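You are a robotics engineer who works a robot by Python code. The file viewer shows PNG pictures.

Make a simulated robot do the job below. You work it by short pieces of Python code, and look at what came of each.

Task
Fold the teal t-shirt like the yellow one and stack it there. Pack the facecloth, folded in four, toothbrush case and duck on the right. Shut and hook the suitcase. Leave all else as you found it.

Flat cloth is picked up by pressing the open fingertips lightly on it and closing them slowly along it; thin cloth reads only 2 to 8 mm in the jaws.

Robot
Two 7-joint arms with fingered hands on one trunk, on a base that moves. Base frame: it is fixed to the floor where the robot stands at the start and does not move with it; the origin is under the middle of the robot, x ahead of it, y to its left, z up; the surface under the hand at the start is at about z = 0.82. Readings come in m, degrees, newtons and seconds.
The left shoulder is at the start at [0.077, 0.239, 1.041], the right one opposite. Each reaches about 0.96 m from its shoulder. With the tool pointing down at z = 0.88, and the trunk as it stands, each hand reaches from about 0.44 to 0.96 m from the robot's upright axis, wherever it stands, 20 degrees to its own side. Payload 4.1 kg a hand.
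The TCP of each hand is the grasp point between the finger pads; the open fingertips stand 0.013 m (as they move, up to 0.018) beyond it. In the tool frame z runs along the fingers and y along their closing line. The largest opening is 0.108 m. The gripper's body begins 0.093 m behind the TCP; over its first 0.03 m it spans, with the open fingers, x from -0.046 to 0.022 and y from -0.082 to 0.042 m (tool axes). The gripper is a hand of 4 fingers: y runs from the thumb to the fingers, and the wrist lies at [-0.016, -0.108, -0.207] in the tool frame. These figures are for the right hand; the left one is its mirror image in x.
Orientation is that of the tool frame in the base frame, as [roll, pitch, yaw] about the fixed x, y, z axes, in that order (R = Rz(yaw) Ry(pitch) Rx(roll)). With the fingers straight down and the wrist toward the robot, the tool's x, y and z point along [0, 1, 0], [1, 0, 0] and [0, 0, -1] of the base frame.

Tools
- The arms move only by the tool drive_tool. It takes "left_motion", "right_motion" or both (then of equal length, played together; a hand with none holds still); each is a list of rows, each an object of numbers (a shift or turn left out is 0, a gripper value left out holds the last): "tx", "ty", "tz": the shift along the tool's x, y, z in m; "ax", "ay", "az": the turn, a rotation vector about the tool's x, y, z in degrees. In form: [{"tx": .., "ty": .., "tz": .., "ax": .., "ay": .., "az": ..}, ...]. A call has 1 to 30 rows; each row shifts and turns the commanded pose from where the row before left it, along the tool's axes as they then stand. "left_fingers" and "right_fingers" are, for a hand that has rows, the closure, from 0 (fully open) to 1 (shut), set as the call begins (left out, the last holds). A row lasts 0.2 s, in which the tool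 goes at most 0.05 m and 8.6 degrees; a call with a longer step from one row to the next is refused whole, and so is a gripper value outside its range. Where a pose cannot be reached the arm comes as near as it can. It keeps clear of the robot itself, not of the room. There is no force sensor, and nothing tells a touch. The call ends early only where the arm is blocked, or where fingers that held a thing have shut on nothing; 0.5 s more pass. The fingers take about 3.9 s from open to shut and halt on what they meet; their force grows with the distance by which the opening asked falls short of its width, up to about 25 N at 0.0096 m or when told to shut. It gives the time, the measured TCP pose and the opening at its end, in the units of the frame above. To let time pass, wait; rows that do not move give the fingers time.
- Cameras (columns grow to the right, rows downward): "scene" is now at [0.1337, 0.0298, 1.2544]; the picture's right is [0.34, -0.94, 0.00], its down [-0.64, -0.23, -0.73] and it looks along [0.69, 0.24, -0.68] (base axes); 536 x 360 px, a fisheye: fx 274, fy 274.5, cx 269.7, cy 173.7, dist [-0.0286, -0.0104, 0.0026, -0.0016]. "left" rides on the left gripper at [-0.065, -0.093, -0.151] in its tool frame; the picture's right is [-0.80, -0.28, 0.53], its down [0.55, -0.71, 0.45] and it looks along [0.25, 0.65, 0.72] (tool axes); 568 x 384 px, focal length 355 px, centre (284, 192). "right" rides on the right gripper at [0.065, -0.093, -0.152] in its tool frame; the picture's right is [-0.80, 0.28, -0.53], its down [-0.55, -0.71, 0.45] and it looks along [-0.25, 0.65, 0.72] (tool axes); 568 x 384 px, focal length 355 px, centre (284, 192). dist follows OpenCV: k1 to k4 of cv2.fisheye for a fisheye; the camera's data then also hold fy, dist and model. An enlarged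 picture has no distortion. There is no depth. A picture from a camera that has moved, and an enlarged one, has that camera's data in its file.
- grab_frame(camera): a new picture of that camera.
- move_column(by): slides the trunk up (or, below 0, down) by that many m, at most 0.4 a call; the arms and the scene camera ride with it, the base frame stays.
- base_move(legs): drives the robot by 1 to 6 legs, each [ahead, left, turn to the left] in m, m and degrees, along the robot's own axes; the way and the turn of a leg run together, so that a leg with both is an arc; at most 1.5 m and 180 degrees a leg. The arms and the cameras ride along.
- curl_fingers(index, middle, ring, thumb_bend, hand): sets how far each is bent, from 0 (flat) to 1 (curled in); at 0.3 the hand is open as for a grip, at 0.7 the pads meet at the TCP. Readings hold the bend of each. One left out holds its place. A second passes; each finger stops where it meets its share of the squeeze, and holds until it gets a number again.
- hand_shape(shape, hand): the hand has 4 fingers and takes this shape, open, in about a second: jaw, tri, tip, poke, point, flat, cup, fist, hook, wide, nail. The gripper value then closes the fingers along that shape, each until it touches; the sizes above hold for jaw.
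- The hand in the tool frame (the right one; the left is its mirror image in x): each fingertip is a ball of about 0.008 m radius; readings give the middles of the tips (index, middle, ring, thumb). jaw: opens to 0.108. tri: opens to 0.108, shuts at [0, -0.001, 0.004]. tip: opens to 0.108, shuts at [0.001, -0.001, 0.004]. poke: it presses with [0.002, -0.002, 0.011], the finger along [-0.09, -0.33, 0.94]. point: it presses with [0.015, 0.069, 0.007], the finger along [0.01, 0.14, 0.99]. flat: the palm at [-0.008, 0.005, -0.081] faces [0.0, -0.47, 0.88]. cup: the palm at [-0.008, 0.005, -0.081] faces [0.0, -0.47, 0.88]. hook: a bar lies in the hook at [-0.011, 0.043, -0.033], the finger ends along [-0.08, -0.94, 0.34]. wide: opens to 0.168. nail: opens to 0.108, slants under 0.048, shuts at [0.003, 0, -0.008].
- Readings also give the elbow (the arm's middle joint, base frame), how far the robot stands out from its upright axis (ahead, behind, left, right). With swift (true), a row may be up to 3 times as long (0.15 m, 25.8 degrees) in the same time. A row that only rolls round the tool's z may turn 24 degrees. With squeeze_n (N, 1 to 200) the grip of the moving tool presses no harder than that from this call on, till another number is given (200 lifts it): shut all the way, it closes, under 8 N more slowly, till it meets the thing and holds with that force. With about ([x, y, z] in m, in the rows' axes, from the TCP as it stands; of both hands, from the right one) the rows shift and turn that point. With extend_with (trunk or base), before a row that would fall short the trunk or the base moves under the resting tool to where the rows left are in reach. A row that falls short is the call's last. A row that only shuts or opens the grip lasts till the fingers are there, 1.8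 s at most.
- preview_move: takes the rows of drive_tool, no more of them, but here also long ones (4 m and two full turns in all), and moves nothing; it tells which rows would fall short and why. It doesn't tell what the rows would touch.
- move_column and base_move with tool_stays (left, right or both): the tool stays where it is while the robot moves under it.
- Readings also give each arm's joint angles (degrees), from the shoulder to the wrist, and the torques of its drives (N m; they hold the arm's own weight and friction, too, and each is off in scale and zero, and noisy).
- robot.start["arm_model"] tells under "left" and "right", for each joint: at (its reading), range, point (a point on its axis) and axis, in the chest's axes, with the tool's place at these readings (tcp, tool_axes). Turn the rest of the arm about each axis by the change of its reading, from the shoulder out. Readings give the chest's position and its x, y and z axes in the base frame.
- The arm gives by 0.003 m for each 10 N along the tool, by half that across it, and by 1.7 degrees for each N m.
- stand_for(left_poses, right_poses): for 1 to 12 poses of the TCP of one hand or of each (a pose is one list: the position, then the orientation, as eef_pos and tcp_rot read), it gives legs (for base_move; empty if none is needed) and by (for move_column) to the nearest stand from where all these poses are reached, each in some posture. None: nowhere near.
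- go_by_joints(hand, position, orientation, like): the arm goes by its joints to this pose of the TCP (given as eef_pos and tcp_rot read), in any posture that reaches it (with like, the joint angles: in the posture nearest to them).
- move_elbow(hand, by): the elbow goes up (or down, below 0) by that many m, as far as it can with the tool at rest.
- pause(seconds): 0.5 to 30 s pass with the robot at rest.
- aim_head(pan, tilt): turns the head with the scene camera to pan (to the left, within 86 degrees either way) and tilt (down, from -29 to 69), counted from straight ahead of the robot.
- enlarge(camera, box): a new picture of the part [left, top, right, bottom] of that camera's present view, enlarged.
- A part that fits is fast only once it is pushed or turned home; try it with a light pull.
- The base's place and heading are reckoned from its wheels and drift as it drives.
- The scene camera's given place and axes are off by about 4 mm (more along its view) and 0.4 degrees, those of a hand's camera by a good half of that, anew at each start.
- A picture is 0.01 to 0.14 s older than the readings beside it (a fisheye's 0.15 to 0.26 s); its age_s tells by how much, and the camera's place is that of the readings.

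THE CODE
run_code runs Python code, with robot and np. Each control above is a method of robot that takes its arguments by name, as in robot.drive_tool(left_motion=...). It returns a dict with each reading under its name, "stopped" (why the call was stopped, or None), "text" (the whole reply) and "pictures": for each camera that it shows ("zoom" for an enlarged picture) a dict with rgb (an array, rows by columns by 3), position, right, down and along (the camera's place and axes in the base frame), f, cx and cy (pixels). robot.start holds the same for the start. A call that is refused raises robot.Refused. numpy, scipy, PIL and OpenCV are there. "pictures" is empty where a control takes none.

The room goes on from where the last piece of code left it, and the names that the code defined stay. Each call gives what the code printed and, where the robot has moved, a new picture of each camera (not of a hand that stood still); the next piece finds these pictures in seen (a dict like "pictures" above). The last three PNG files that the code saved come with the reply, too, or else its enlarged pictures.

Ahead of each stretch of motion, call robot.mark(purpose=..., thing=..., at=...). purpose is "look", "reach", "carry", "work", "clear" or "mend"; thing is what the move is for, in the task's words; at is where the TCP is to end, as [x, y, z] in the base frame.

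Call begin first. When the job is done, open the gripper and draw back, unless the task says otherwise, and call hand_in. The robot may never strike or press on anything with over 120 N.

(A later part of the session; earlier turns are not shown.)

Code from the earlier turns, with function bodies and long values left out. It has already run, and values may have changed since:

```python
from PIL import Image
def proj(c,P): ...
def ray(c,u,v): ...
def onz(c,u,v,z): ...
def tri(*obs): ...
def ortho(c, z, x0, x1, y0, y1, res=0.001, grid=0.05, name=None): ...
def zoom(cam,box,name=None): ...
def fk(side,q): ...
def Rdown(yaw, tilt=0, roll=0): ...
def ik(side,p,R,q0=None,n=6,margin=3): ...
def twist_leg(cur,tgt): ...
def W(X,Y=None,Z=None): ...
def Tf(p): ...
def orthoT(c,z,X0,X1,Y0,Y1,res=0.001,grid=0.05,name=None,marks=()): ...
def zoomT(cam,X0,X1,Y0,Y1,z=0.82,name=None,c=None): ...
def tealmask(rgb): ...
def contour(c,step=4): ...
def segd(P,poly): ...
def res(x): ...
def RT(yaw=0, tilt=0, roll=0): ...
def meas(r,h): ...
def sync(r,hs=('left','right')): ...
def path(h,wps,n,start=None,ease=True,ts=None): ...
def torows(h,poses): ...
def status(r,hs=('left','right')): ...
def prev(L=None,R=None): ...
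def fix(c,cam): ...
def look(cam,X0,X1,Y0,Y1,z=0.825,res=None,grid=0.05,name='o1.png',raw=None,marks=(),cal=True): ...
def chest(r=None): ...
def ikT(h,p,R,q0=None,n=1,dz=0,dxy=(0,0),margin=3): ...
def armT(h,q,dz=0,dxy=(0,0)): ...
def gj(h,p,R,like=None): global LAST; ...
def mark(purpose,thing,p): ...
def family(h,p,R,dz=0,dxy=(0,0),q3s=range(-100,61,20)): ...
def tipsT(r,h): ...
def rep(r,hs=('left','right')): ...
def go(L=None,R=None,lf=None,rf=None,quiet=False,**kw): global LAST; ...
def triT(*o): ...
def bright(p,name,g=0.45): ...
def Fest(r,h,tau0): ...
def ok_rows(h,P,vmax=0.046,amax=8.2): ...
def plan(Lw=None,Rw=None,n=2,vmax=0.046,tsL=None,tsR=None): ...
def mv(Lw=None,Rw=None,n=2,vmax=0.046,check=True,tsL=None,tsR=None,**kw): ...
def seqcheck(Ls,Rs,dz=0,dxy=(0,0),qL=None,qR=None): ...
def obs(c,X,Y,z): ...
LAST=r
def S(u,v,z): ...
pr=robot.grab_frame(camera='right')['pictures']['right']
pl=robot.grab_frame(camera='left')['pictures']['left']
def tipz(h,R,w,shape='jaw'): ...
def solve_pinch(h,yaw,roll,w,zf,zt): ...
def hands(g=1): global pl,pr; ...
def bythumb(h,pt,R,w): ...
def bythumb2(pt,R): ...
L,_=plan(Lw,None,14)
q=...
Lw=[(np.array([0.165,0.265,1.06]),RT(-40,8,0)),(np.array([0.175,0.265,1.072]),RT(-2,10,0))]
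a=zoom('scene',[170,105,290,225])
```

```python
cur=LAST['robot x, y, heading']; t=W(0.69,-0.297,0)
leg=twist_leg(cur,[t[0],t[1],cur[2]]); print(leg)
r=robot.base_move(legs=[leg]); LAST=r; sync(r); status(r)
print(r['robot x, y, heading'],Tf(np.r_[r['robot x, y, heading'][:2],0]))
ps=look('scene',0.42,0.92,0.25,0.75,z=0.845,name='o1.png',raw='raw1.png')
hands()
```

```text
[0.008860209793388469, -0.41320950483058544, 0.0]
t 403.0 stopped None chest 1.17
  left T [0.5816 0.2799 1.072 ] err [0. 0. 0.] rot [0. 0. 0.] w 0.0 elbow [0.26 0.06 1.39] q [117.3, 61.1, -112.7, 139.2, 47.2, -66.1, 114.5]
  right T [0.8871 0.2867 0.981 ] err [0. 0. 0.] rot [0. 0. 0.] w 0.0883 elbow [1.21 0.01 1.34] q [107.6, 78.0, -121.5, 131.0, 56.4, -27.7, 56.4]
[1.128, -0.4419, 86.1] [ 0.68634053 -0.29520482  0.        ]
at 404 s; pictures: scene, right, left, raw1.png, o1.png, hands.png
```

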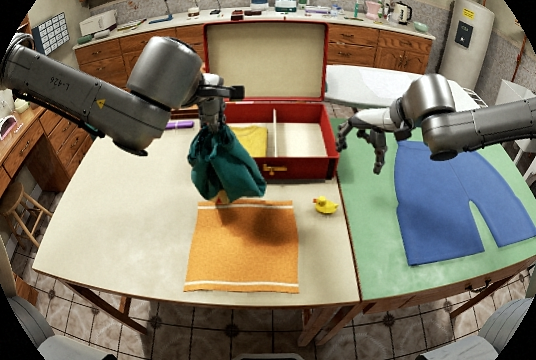

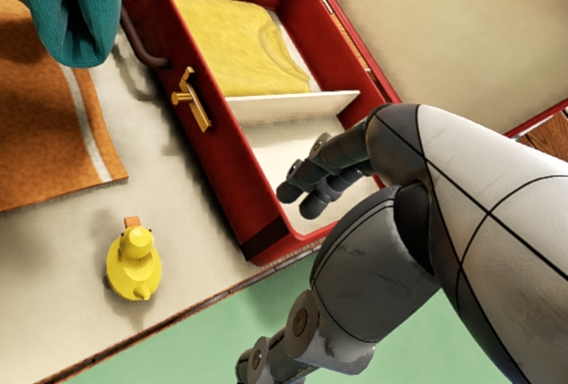

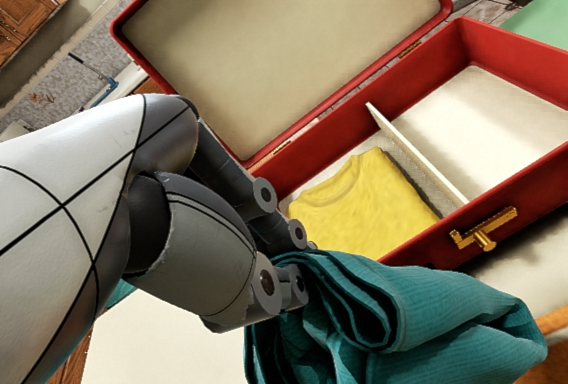

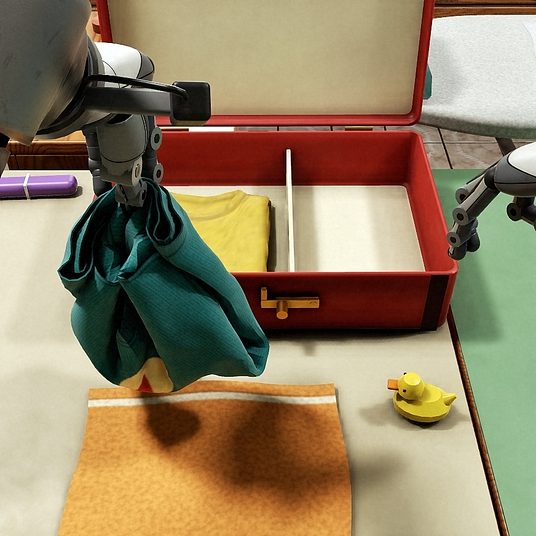

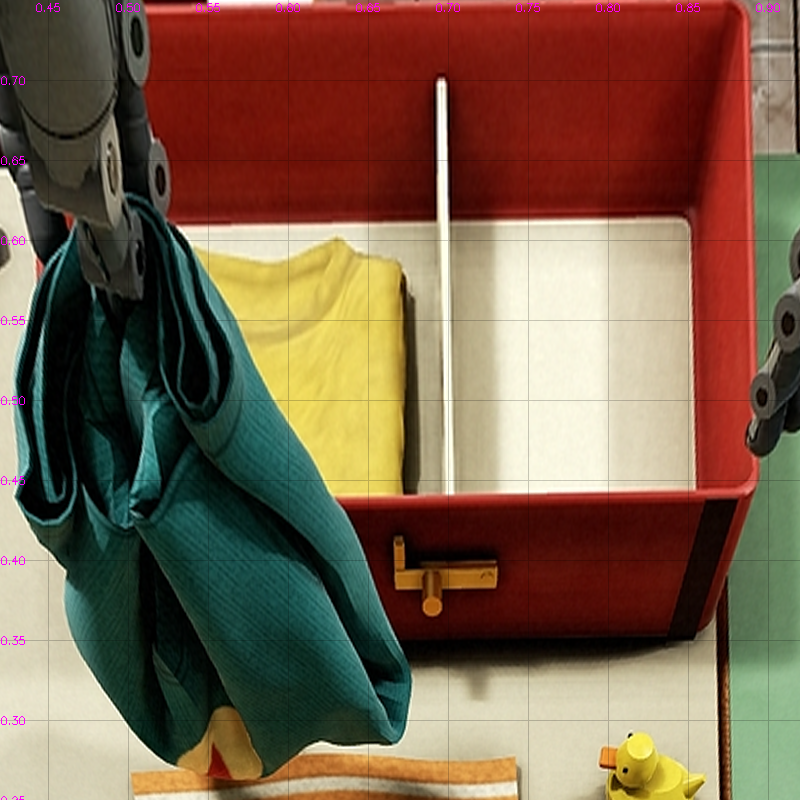

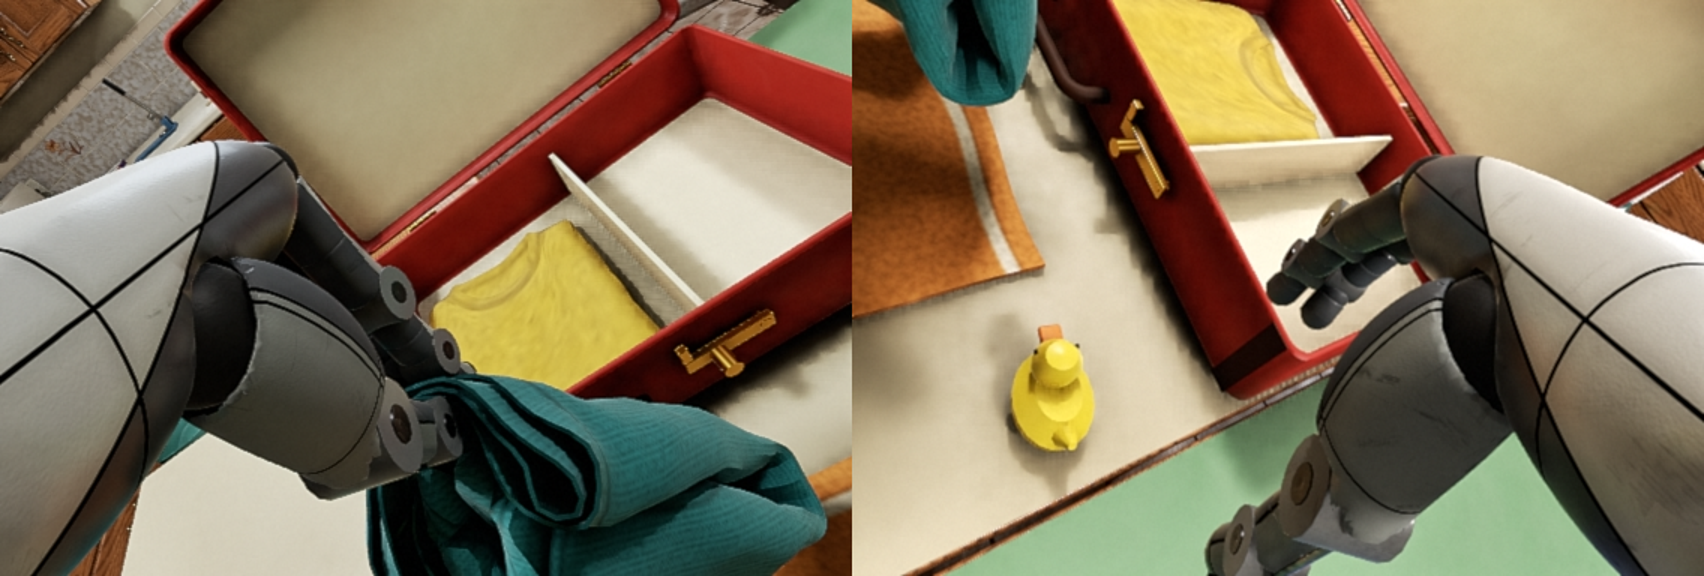

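```python
orthoT(ps,0.91,0.45,0.9,0.28,0.73,0.45/800,0.05,'o1.png',())
orthoT(pl,0.845,0.45,0.9,0.28,0.73,0.45/800,0.05,'o2.png',())
orthoT(pr,0.845,0.45,0.9,0.28,0.73,0.45/800,0.05,'o3.png',())
s=1.5
print('divider far top',triT((ps,289,150),(pl,551/s,156/s),(pr,(1391-852)/s,138/s)))
print('yellow far right',triT((ps,269,198),(pl,568/s,222/s)))
print('neck pt',triT((ps,238,191),(pl,527/s,236/s)))
print('knob end',triT((ps,282,315),(pl,736/s,371/s),(pr,(1113-852)/s,149/s)))
print('bottom right of packet',triT((ps,262,372),(pl,820/s,520/s),(pr,(975-852)/s,100/s)))
```

```text
divider far top (array([0.6973, 0.6504, 0.8739]), [0.0008, 0.0017, 0.0023])
yellow far right (array([0.6713, 0.5825, 0.8454]), [0.0002, 0.0002])
neck pt (array([0.6292, 0.6192, 0.8306]), [0.0006, 0.0006])
knob end (array([0.691 , 0.3475, 0.8658]), [0.002, 0.0003, 0.0018])
bottom right of packet (array([0.672 , 0.2593, 0.8832]), [0.0009, 0.0074, 0.008])
at 404 s; pictures: o1.png, o2.png, o3.png
```

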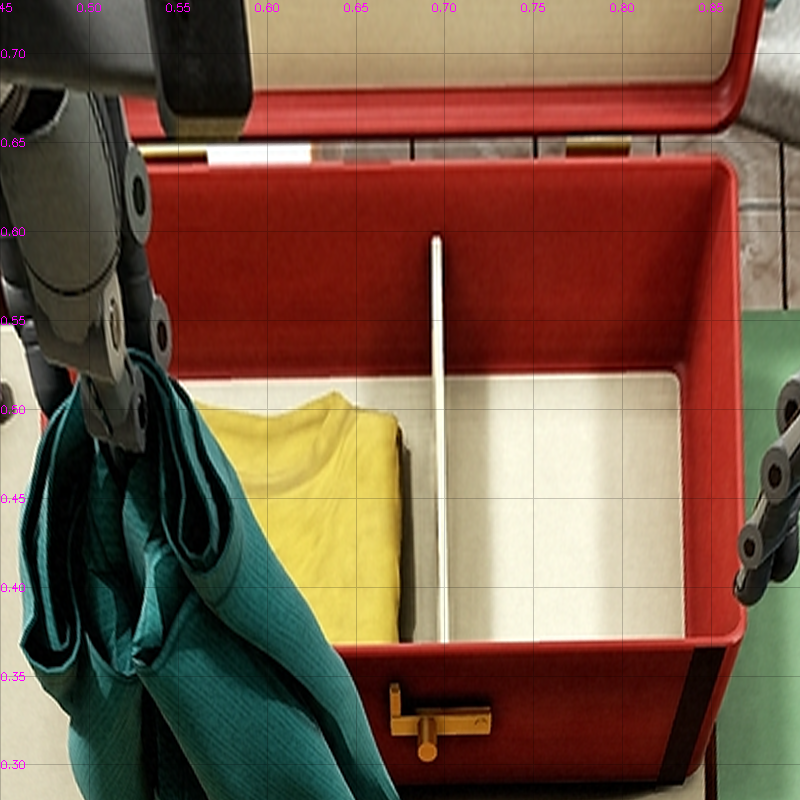

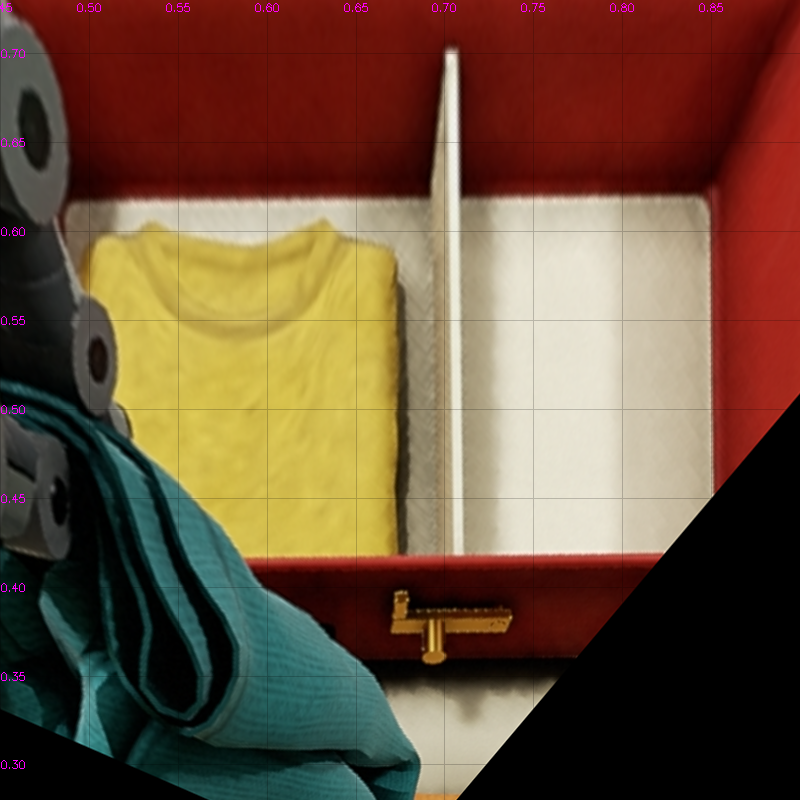

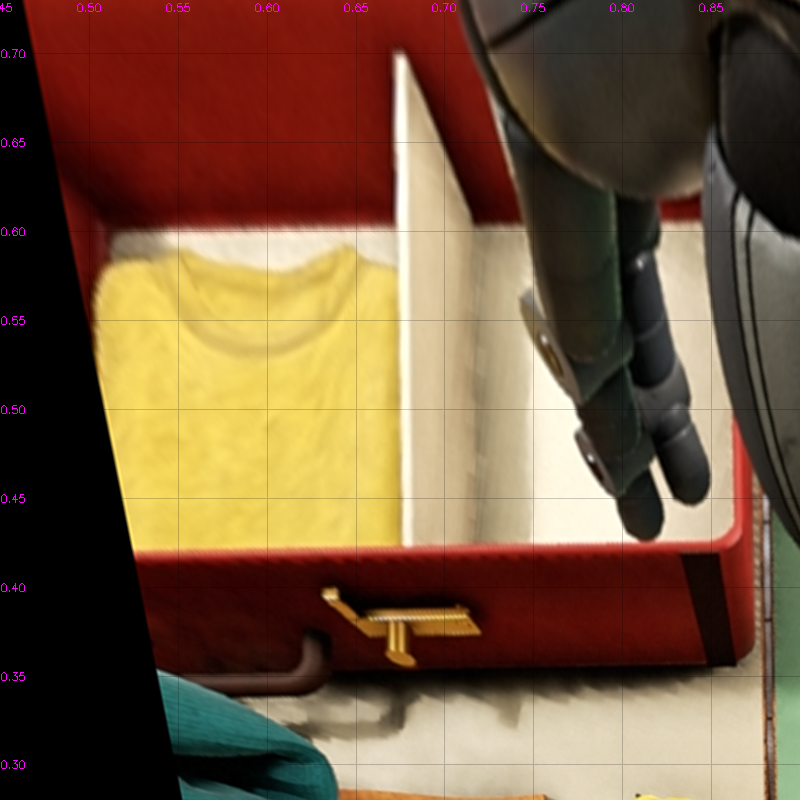

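```python
X=0.586
Lw=[(np.array([X,0.39,1.07]),RT(-1,10,0)),(np.array([X,0.46,1.045]),RT(0,6,0)),(np.array([X,0.505,1.003]),RT(0,2,0)),(np.array([X,0.545,0.955]),RT(0,0,0))]
fin=[(np.array([X,0.567,0.915]),RT(0,-1,0)),(np.array([X,0.574,0.882]),RT(0,-2,0))]
L,_=plan(Lw+fin,None,20); prev(L)
mark('carry','teal t-shirt',fin[-1][0])
r=mv(Lw,n=16)
rep(r,['left'])
a=zoomT('scene',0.45,0.72,0.33,0.72,z=0.88); bright(a,'z1.png',0.7)
hands()
```

```text
every row is in reach
left fingertips at the last pose, as now bent (base frame): [[1.114, 0.433, 0.878], [1.094, 0.434, 0.877], [1.077, 0.435, 0.881], [1.103, 0.419, 0.879]]
t 409.3 stopped None chest 1.17
  left T [0.5862 0.5455 0.9548] err [ 0.2  0.5 -0.2] rot [-0.   0.2  0.2] w 0.0 elbow [0.39 0.16 1.27] q [100.7, 34.0, -112.6, 74.3, 75.3, -42.2, 74.8]
left z 0.9548 err [ 0.2  0.5 -0.2] tips [-0.0102, 0.0011, 0.0041] [-0.0005, -0.0141, 0.0048] tipz [0.9507 0.95  ] w 0.0 tq [19.44, 9.61, 5.48, -4.25, -0.97, 0.31, 0.01]
at 409 s; pictures: scene, left, z1.png, hands.png
```

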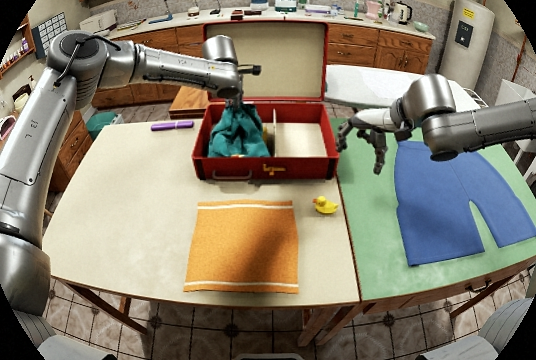

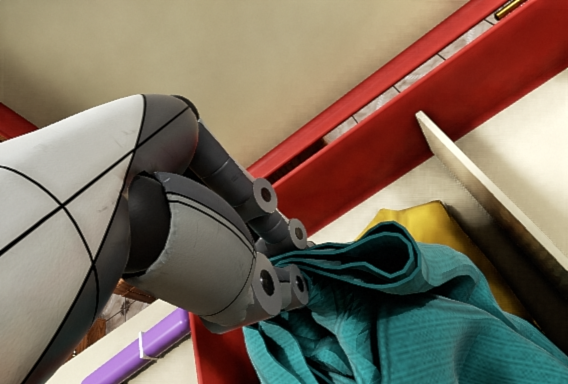

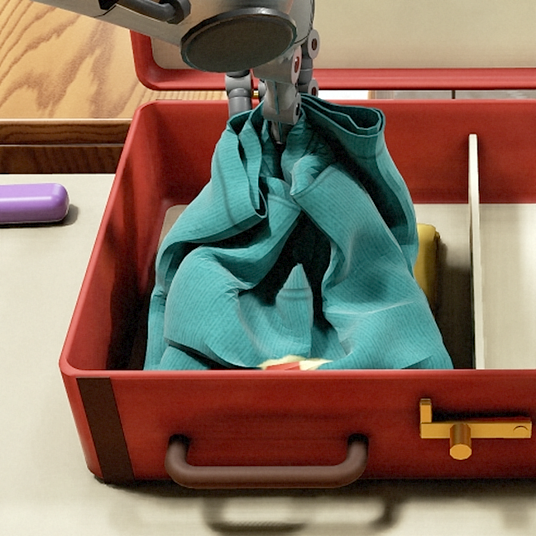

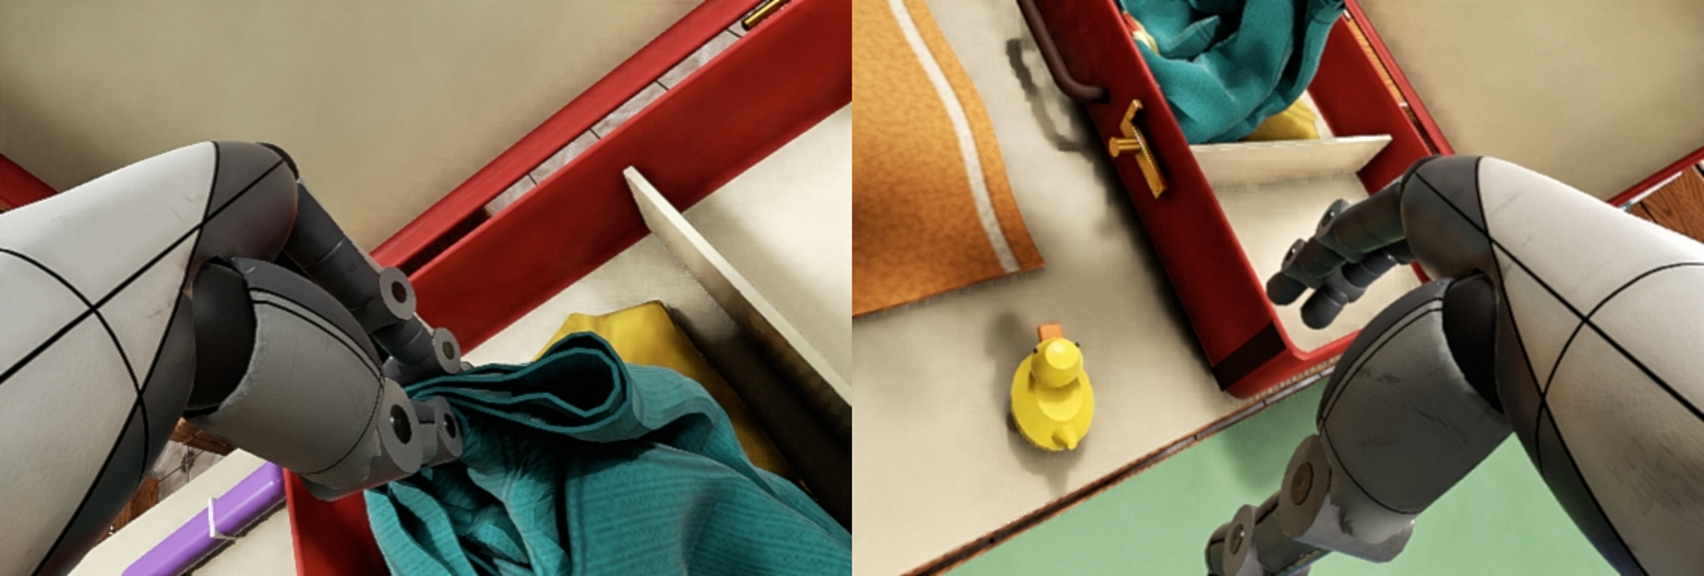

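```python
fin=[(np.array([X,0.568,0.920]),RT(0,-1,0)),(np.array([X,0.578,0.884]),RT(0,-2,0))]
r=mv(fin,n=6)
rep(r,['left'])
a=zoomT('scene',0.45,0.72,0.33,0.72,z=0.88); bright(a,'z1.png',0.7)
hands()
```

```text
t 411.8 stopped None chest 1.17
  left T [0.585  0.5782 0.8844] err [-1.   0.2  0.4] rot [-0.1  0.2 -0.2] w 0.0 elbow [0.43 0.18 1.21] q [92.9, 24.8, -111.8, 56.1, 82.3, -39.5, 63.5]
left z 0.8844 err [-1.   0.2  0.4] tips [-0.0102, 0.0011, 0.0041] [-0.0005, -0.0141, 0.0048] tipz [0.8802 0.8801] w 0.0 tq [20.18, 8.74, 4.48, -4.78, -0.8, 0.34, -0.03]
at 412 s; pictures: scene, left, z1.png, hands.png
```

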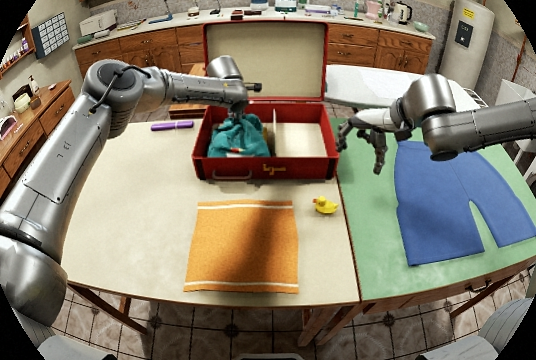

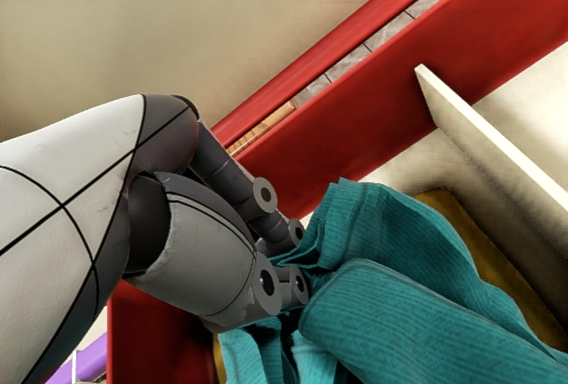

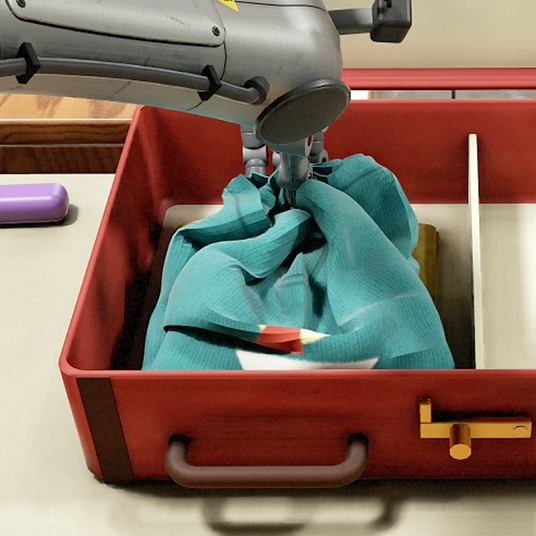

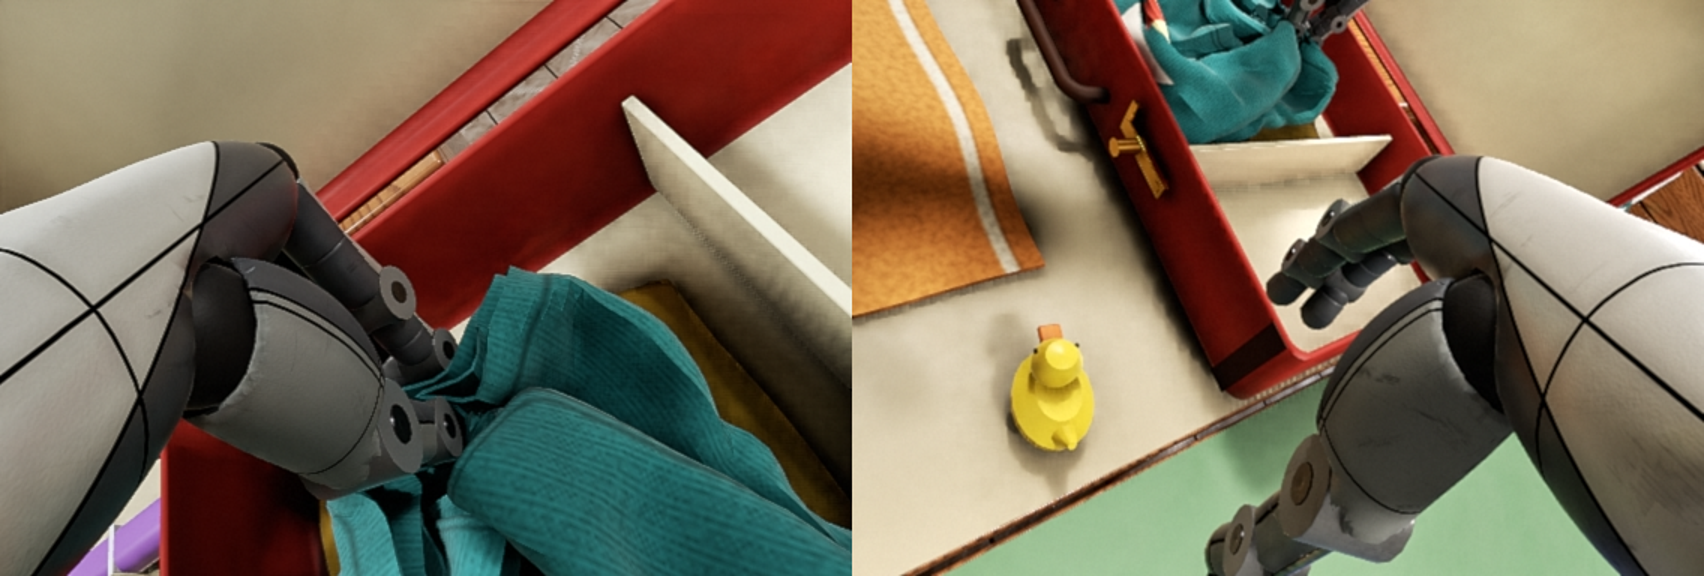

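```python
a0=(np.array([X,0.577,0.882]),RT(0,-2,0))
up=(np.array([X,0.565,0.95]),RT(0,4,0))
mark('clear','teal t-shirt',up[0])
L=[a0]*6+path('left',[(np.array([X,0.577,0.91]),RT(0,0,0)),up],6,start=a0)
r=go(L,None,lf=0.62)
rep(r,['left'])
a=zoomT('scene',0.45,0.72,0.33,0.72,z=0.88); bright(a,'z1.png',0.7)
hands()
```

```text
t 414.9 stopped None chest 1.17
  left T [0.5861 0.5645 0.9509] err [ 0.1 -0.5  0.9] rot [ 0.1 -0.1  0.3] w 0.0418 elbow [0.39 0.16 1.26] q [99.7, 32.9, -114.3, 72.0, 69.9, -38.8, 78.8]
left z 0.9509 err [ 0.1 -0.5  0.9] tips [-0.0093, 0.028, 0.0039] [0.0021, -0.0289, 0.0022] tipz [0.9489 0.9467] w 0.0418 tq [19.08, 8.56, 5.39, -4.85, -0.83, 0.25, -0.03]
at 415 s; pictures: scene, left, z1.png, hands.png
```

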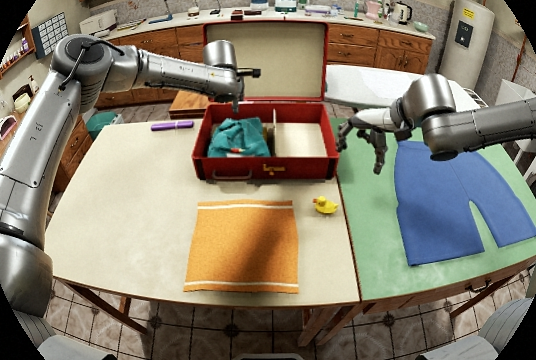

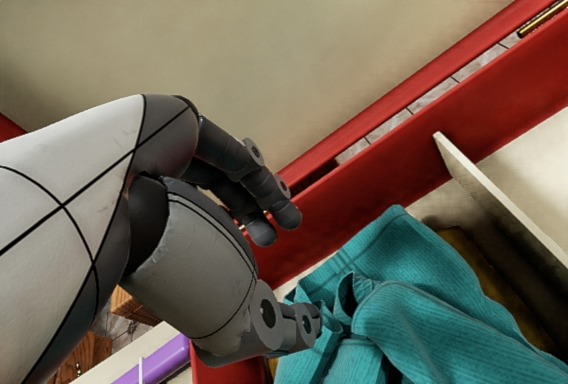

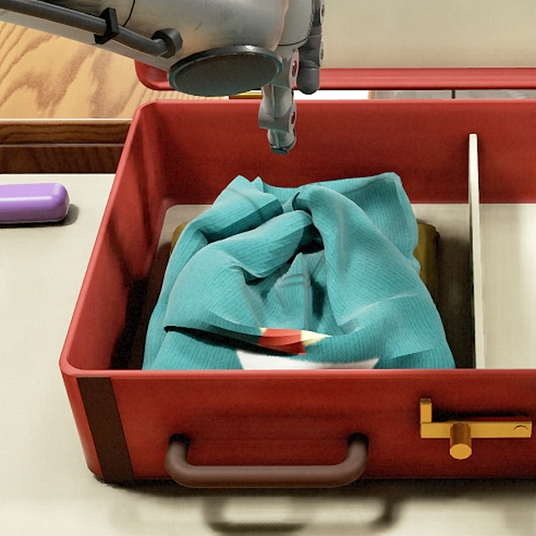

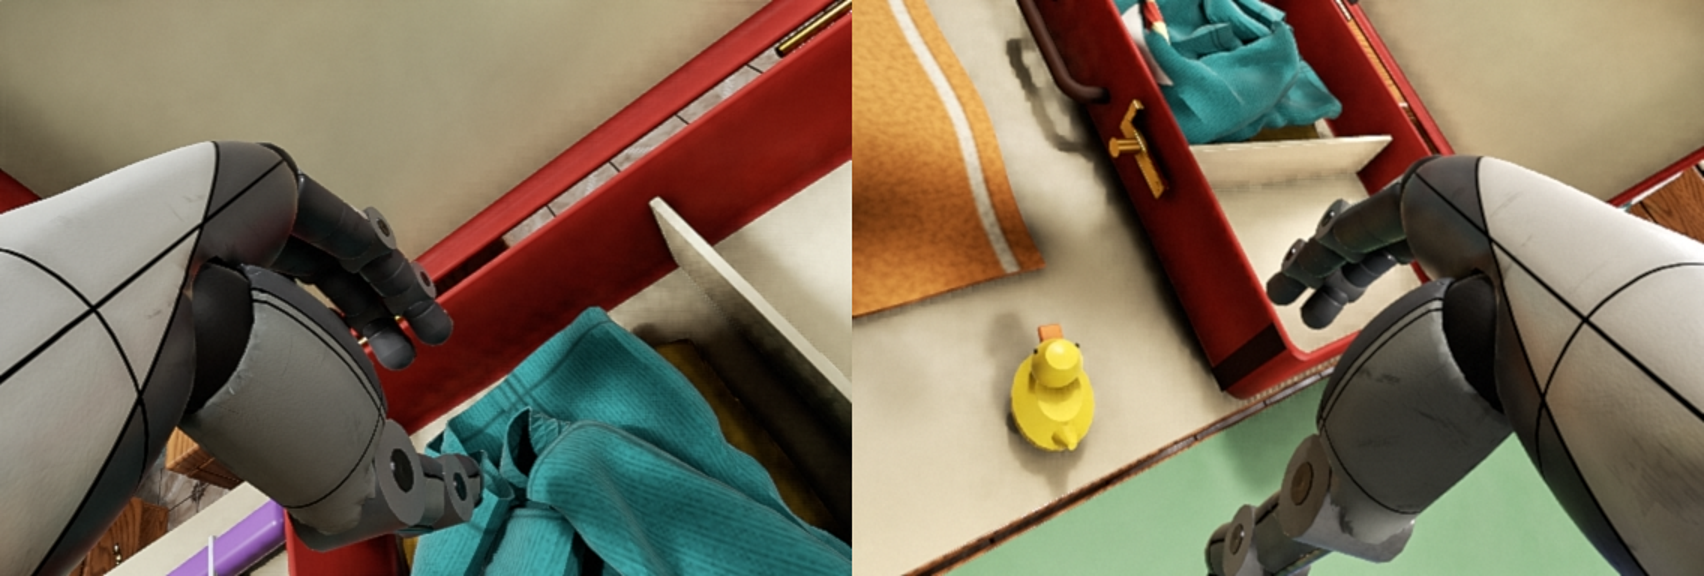

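```python
a=zoomT('scene',0.49,0.69,0.42,0.64,z=0.865); bright(a,'z1.png',0.8)
b=zoom('left',[260,190,568,384]); bright(b,'z2.png',0.75)
c=zoom('right',[170,0,350,110]); bright(c,'z3.png',0.75)
for n_ in ('z1.png','z2.png','z3.png'):
    im=Image.open(n_); im.resize((im.width*2,im.height*2),Image.LANCZOS).save(n_)
```

```text
at 415 s; pictures: z1.png, z2.png, z3.png
```

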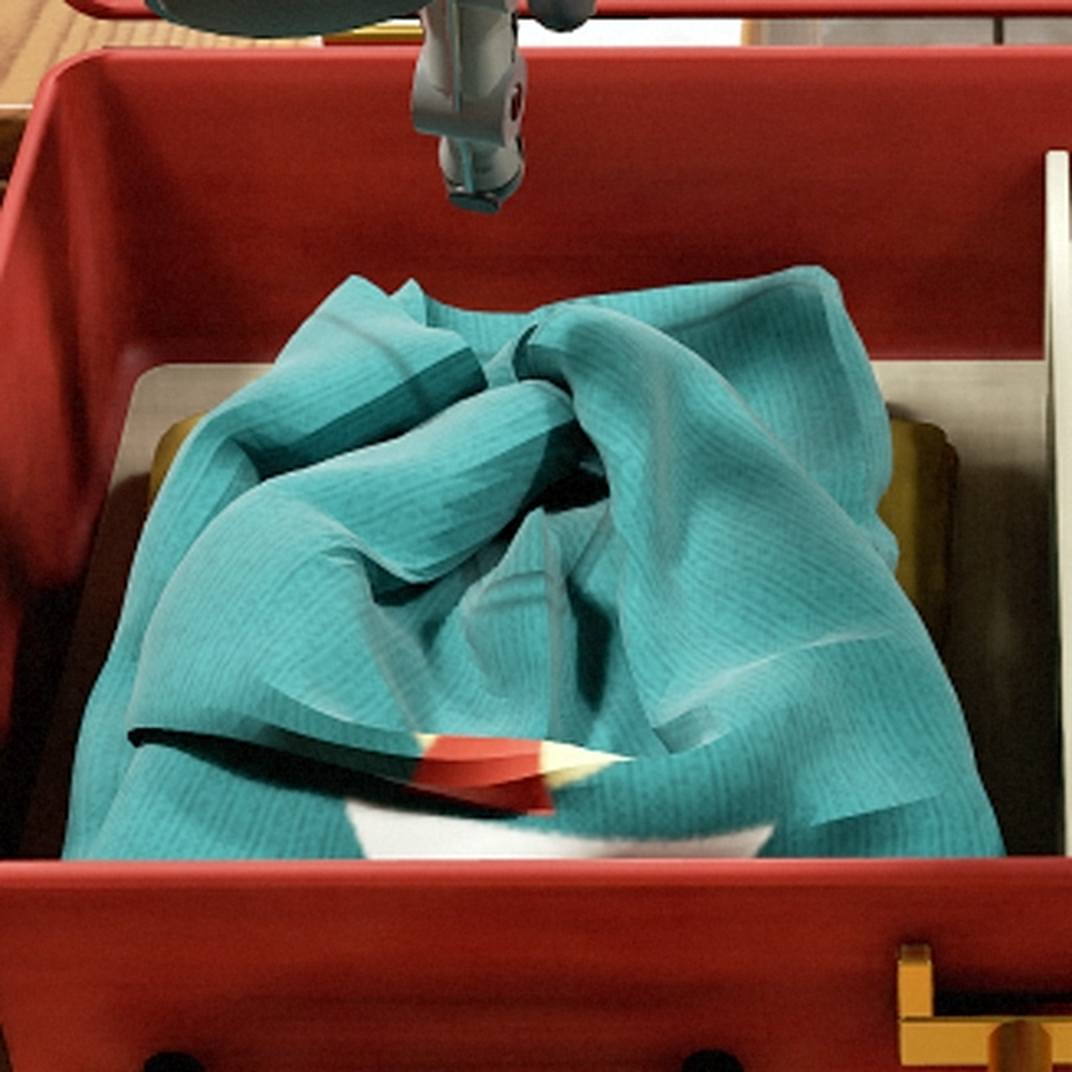

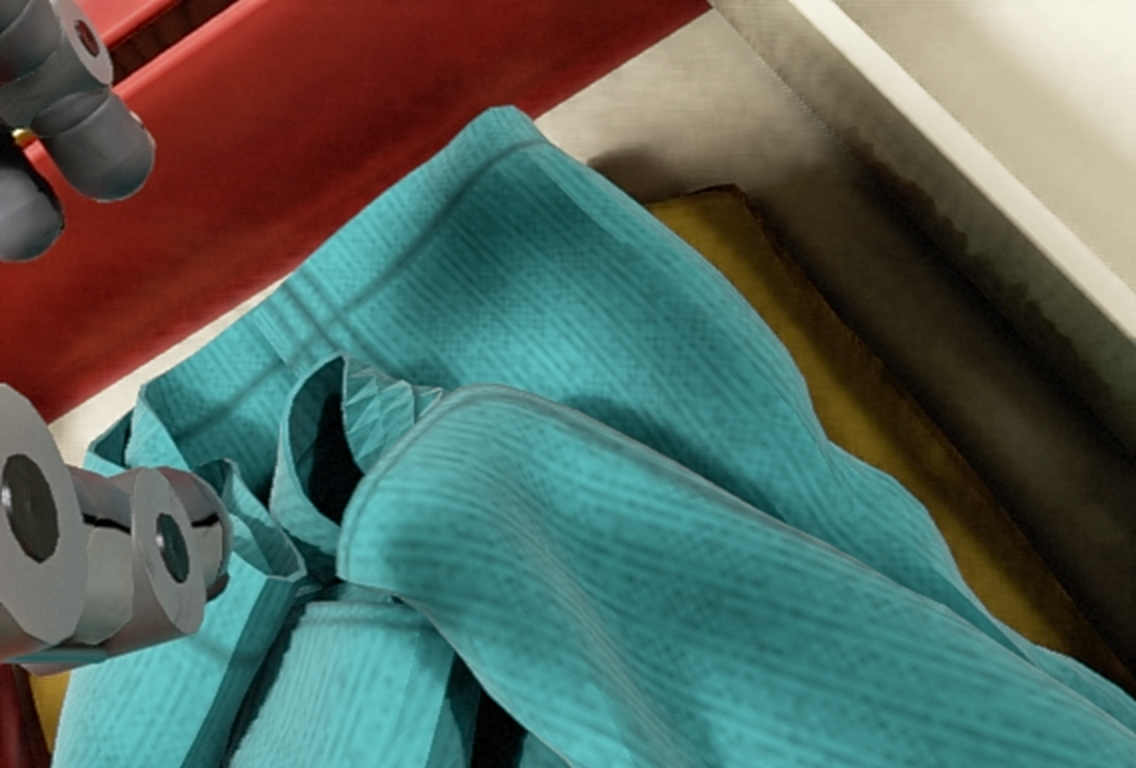

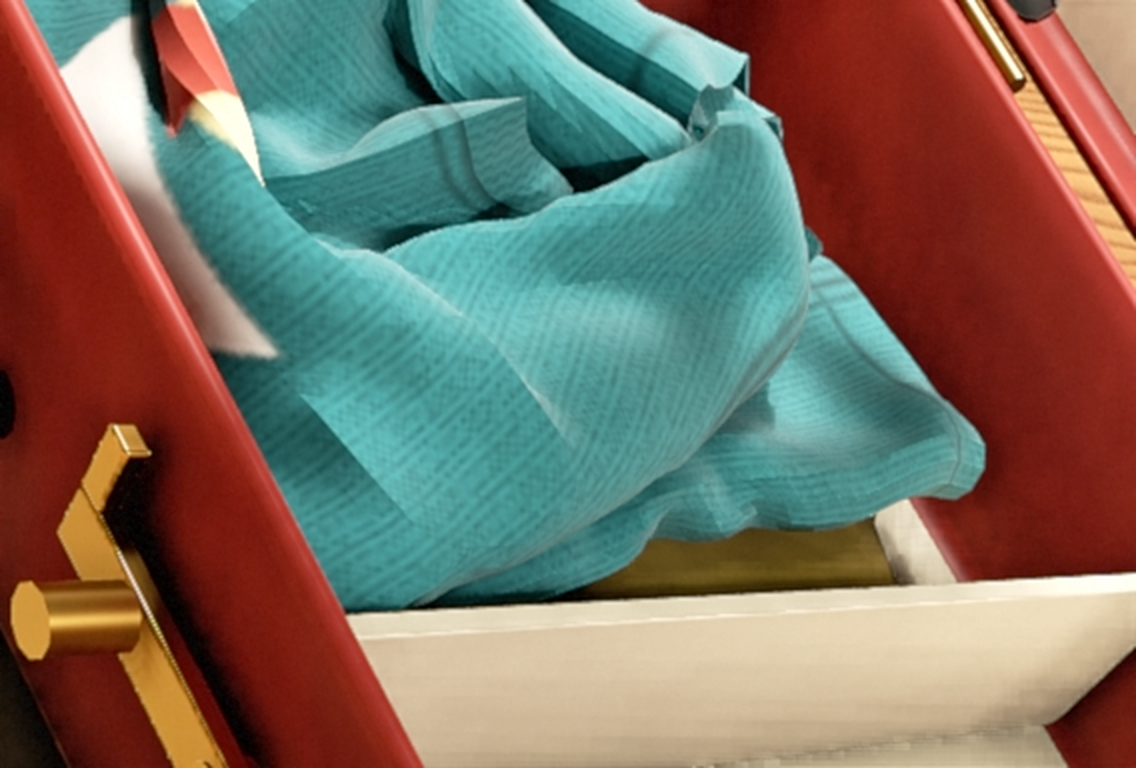

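```python
af=fix(a,'scene')
def T3(nm,*o): print(nm,triT(*[(c_,u/2,v/2) for c_,u,v in o]))
T3('r collar top',(af,535,325),(b,345,355),(c,712,90))
T3('hem right',(af,820,268),(b,500,107),(c,985,460))
T3('hem left tip',(af,478,355),(b,300,572))
T3('hem left tip',(af,478,355),(c,748,60))
T3('neck peak',(af,540,510),(c,525,98))
T3('print tip',(af,635,760),(c,260,180))
T3('white tip',(af,775,826),(c,278,355))
T3('r shoulder top',(af,590,308),(b,480,388),(c,760,115))
T3('l shoulder end',(af,560,390),(b,380,600),(c,690,140))
T3('flap corner',(af,412,280),(b,140,385))
orthoT(af,0.875,0.47,0.71,0.40,0.64,0.24/800,0.02,'o1.png',())
orthoT(b,0.875,0.47,0.71,0.40,0.64,0.24/800,0.02,'o2.png',())
orthoT(c,0.875,0.47,0.71,0.40,0.64,0.24/800,0.02,'o3.png',())
```

```text
r collar top (array([0.5874, 0.5606, 0.8911]), [0.0035, 0.0196, 0.0164])
hem right (array([0.6437, 0.6289, 0.8541]), [0.0036, 0.0018, 0.0023])
hem left tip (array([0.5757, 0.5477, 0.8886]), [0.002, 0.002])
hem left tip (array([0.5742, 0.5519, 0.8929]), [0.0053, 0.0053])
neck peak (array([0.5934, 0.4847, 0.895 ]), [0.0013, 0.0013])
print tip (array([0.6175, 0.4147, 0.8897]), [0.0014, 0.0014])
white tip (array([0.6434, 0.4126, 0.8753]), [0.0014, 0.0014])
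r shoulder top (array([0.6067, 0.5438, 0.9049]), [0.0077, 0.0162, 0.0093])
l shoulder end (array([0.5901, 0.5369, 0.8878]), [0.0021, 0.0017, 0.0014])
flap corner (array([0.5512, 0.6072, 0.8676]), [0.0006, 0.0006])
at 415 s; pictures: o1.png, o2.png, o3.png
```

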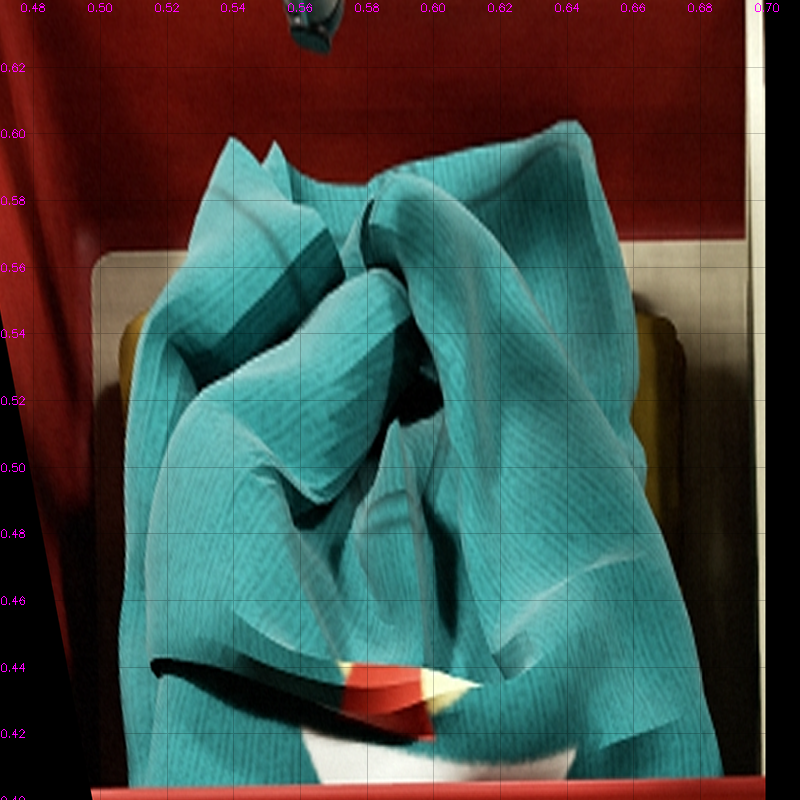

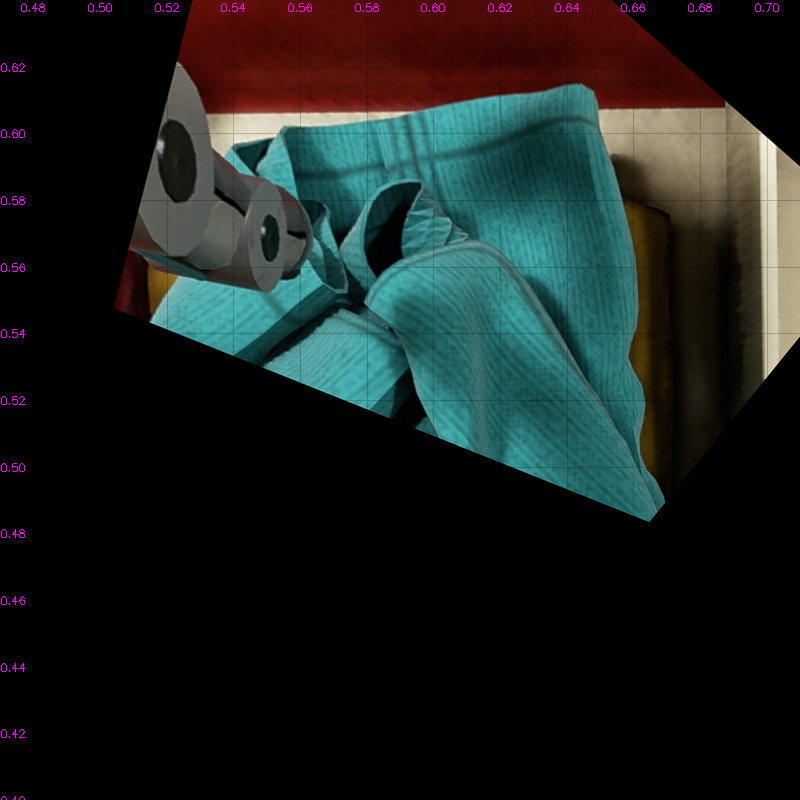

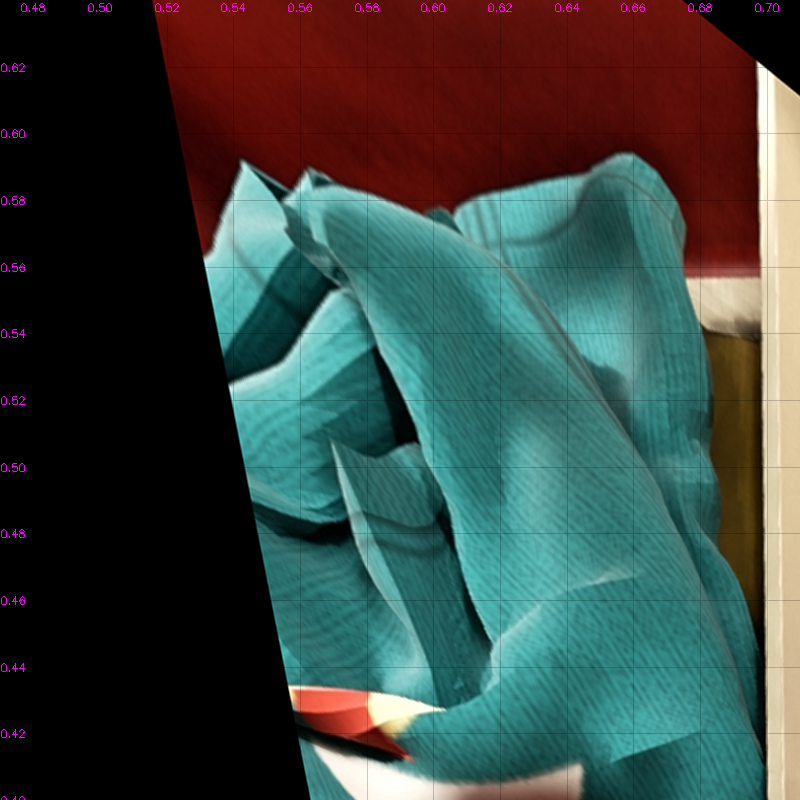

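```python
for roll in (15,22,30):
    Rs_=RT(-86,0,roll)
    Lw=[(np.array([0.59,0.52,0.95]),RT(-45,2,roll/2)),(np.array([0.593,0.495,0.925]),Rs_),(np.array([0.593,0.507,0.882]),Rs_),(np.array([0.587,0.567,0.884]),Rs_)]
    L,_=plan(Lw,None,20); print(roll); prev(L)
```

```text
15
left hand would fall short: row 20 (row 20: the arm is stretched; short by 0.007 m and 0.0 degrees; the last pose is in reach with the trunk moved by -0.05 m; with extend_with the robot looks for a place from which the rows are in reach)
left fingertips at the last pose, as now bent (base frame): [[1.133, 0.418, 0.878], [1.132, 0.435, 0.883], [1.134, 0.451, 0.89], [1.075, 0.429, 0.882]]
22
every row is in reach
left fingertips at the last pose, as now bent (base frame): [[1.133, 0.418, 0.877], [1.132, 0.435, 0.884], [1.134, 0.451, 0.893], [1.075, 0.429, 0.882]]
30
every row is in reach
left fingertips at the last pose, as now bent (base frame): [[1.133, 0.419, 0.876], [1.132, 0.435, 0.885], [1.134, 0.449, 0.897], [1.075, 0.429, 0.883]]
at 415 s; pictures: scene
```

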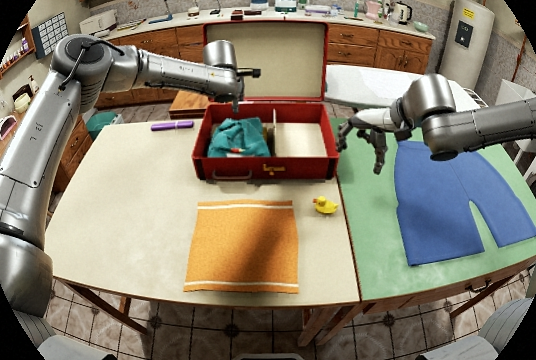

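```python
Rs_=RT(-88,0,22)
hov=np.array([0.593,0.497,0.922])
mark('mend','teal t-shirt',hov)
r=robot.hand_shape(shape='tip',hand='left'); LAST=r
print(r['left_gripper_width'],r['left_fingertips'])
Lw=[(np.array([0.59,0.52,0.955]),RT(-45,2,11)),(hov,Rs_)]
r=mv(Lw,n=18,lf=0.97)
print(r['left_gripper_width'],r['left_fingertips'],tipsT(r,'left').round(3))
a=zoomT('scene',0.49,0.69,0.42,0.64,z=0.865); bright(a,'z1.png',0.8)
hands()
```

```text
0.1021 [[-0.0006, 0.0612, 0.0031], [0.0099, -0.0048, -0.0481], [0.0274, -0.0078, -0.0574], [0.0067, -0.0612, 0.0015]]
t 420.8 stopped None chest 1.169
  left T [0.5929 0.4972 0.9217] err [-0.1  0.2 -0.3] rot [ 0.1 -0.1  0.3] w 0.0038 elbow [0.31 0.15 1.21] q [86.6, 43.4, -87.8, 78.0, 111.6, -35.9, -54.6]
0.0038 [[-0.002, 0.0097, 0.0036], [0.0105, -0.0041, -0.0514], [0.0274, -0.0073, -0.0609], [-0.0003, -0.01, 0.0034]] [[0.603 0.497 0.918]
 [0.589 0.488 0.973]
 [0.586 0.5   0.988]
 [0.583 0.498 0.918]]
at 421 s; pictures: scene, left, z1.png, hands.png
```

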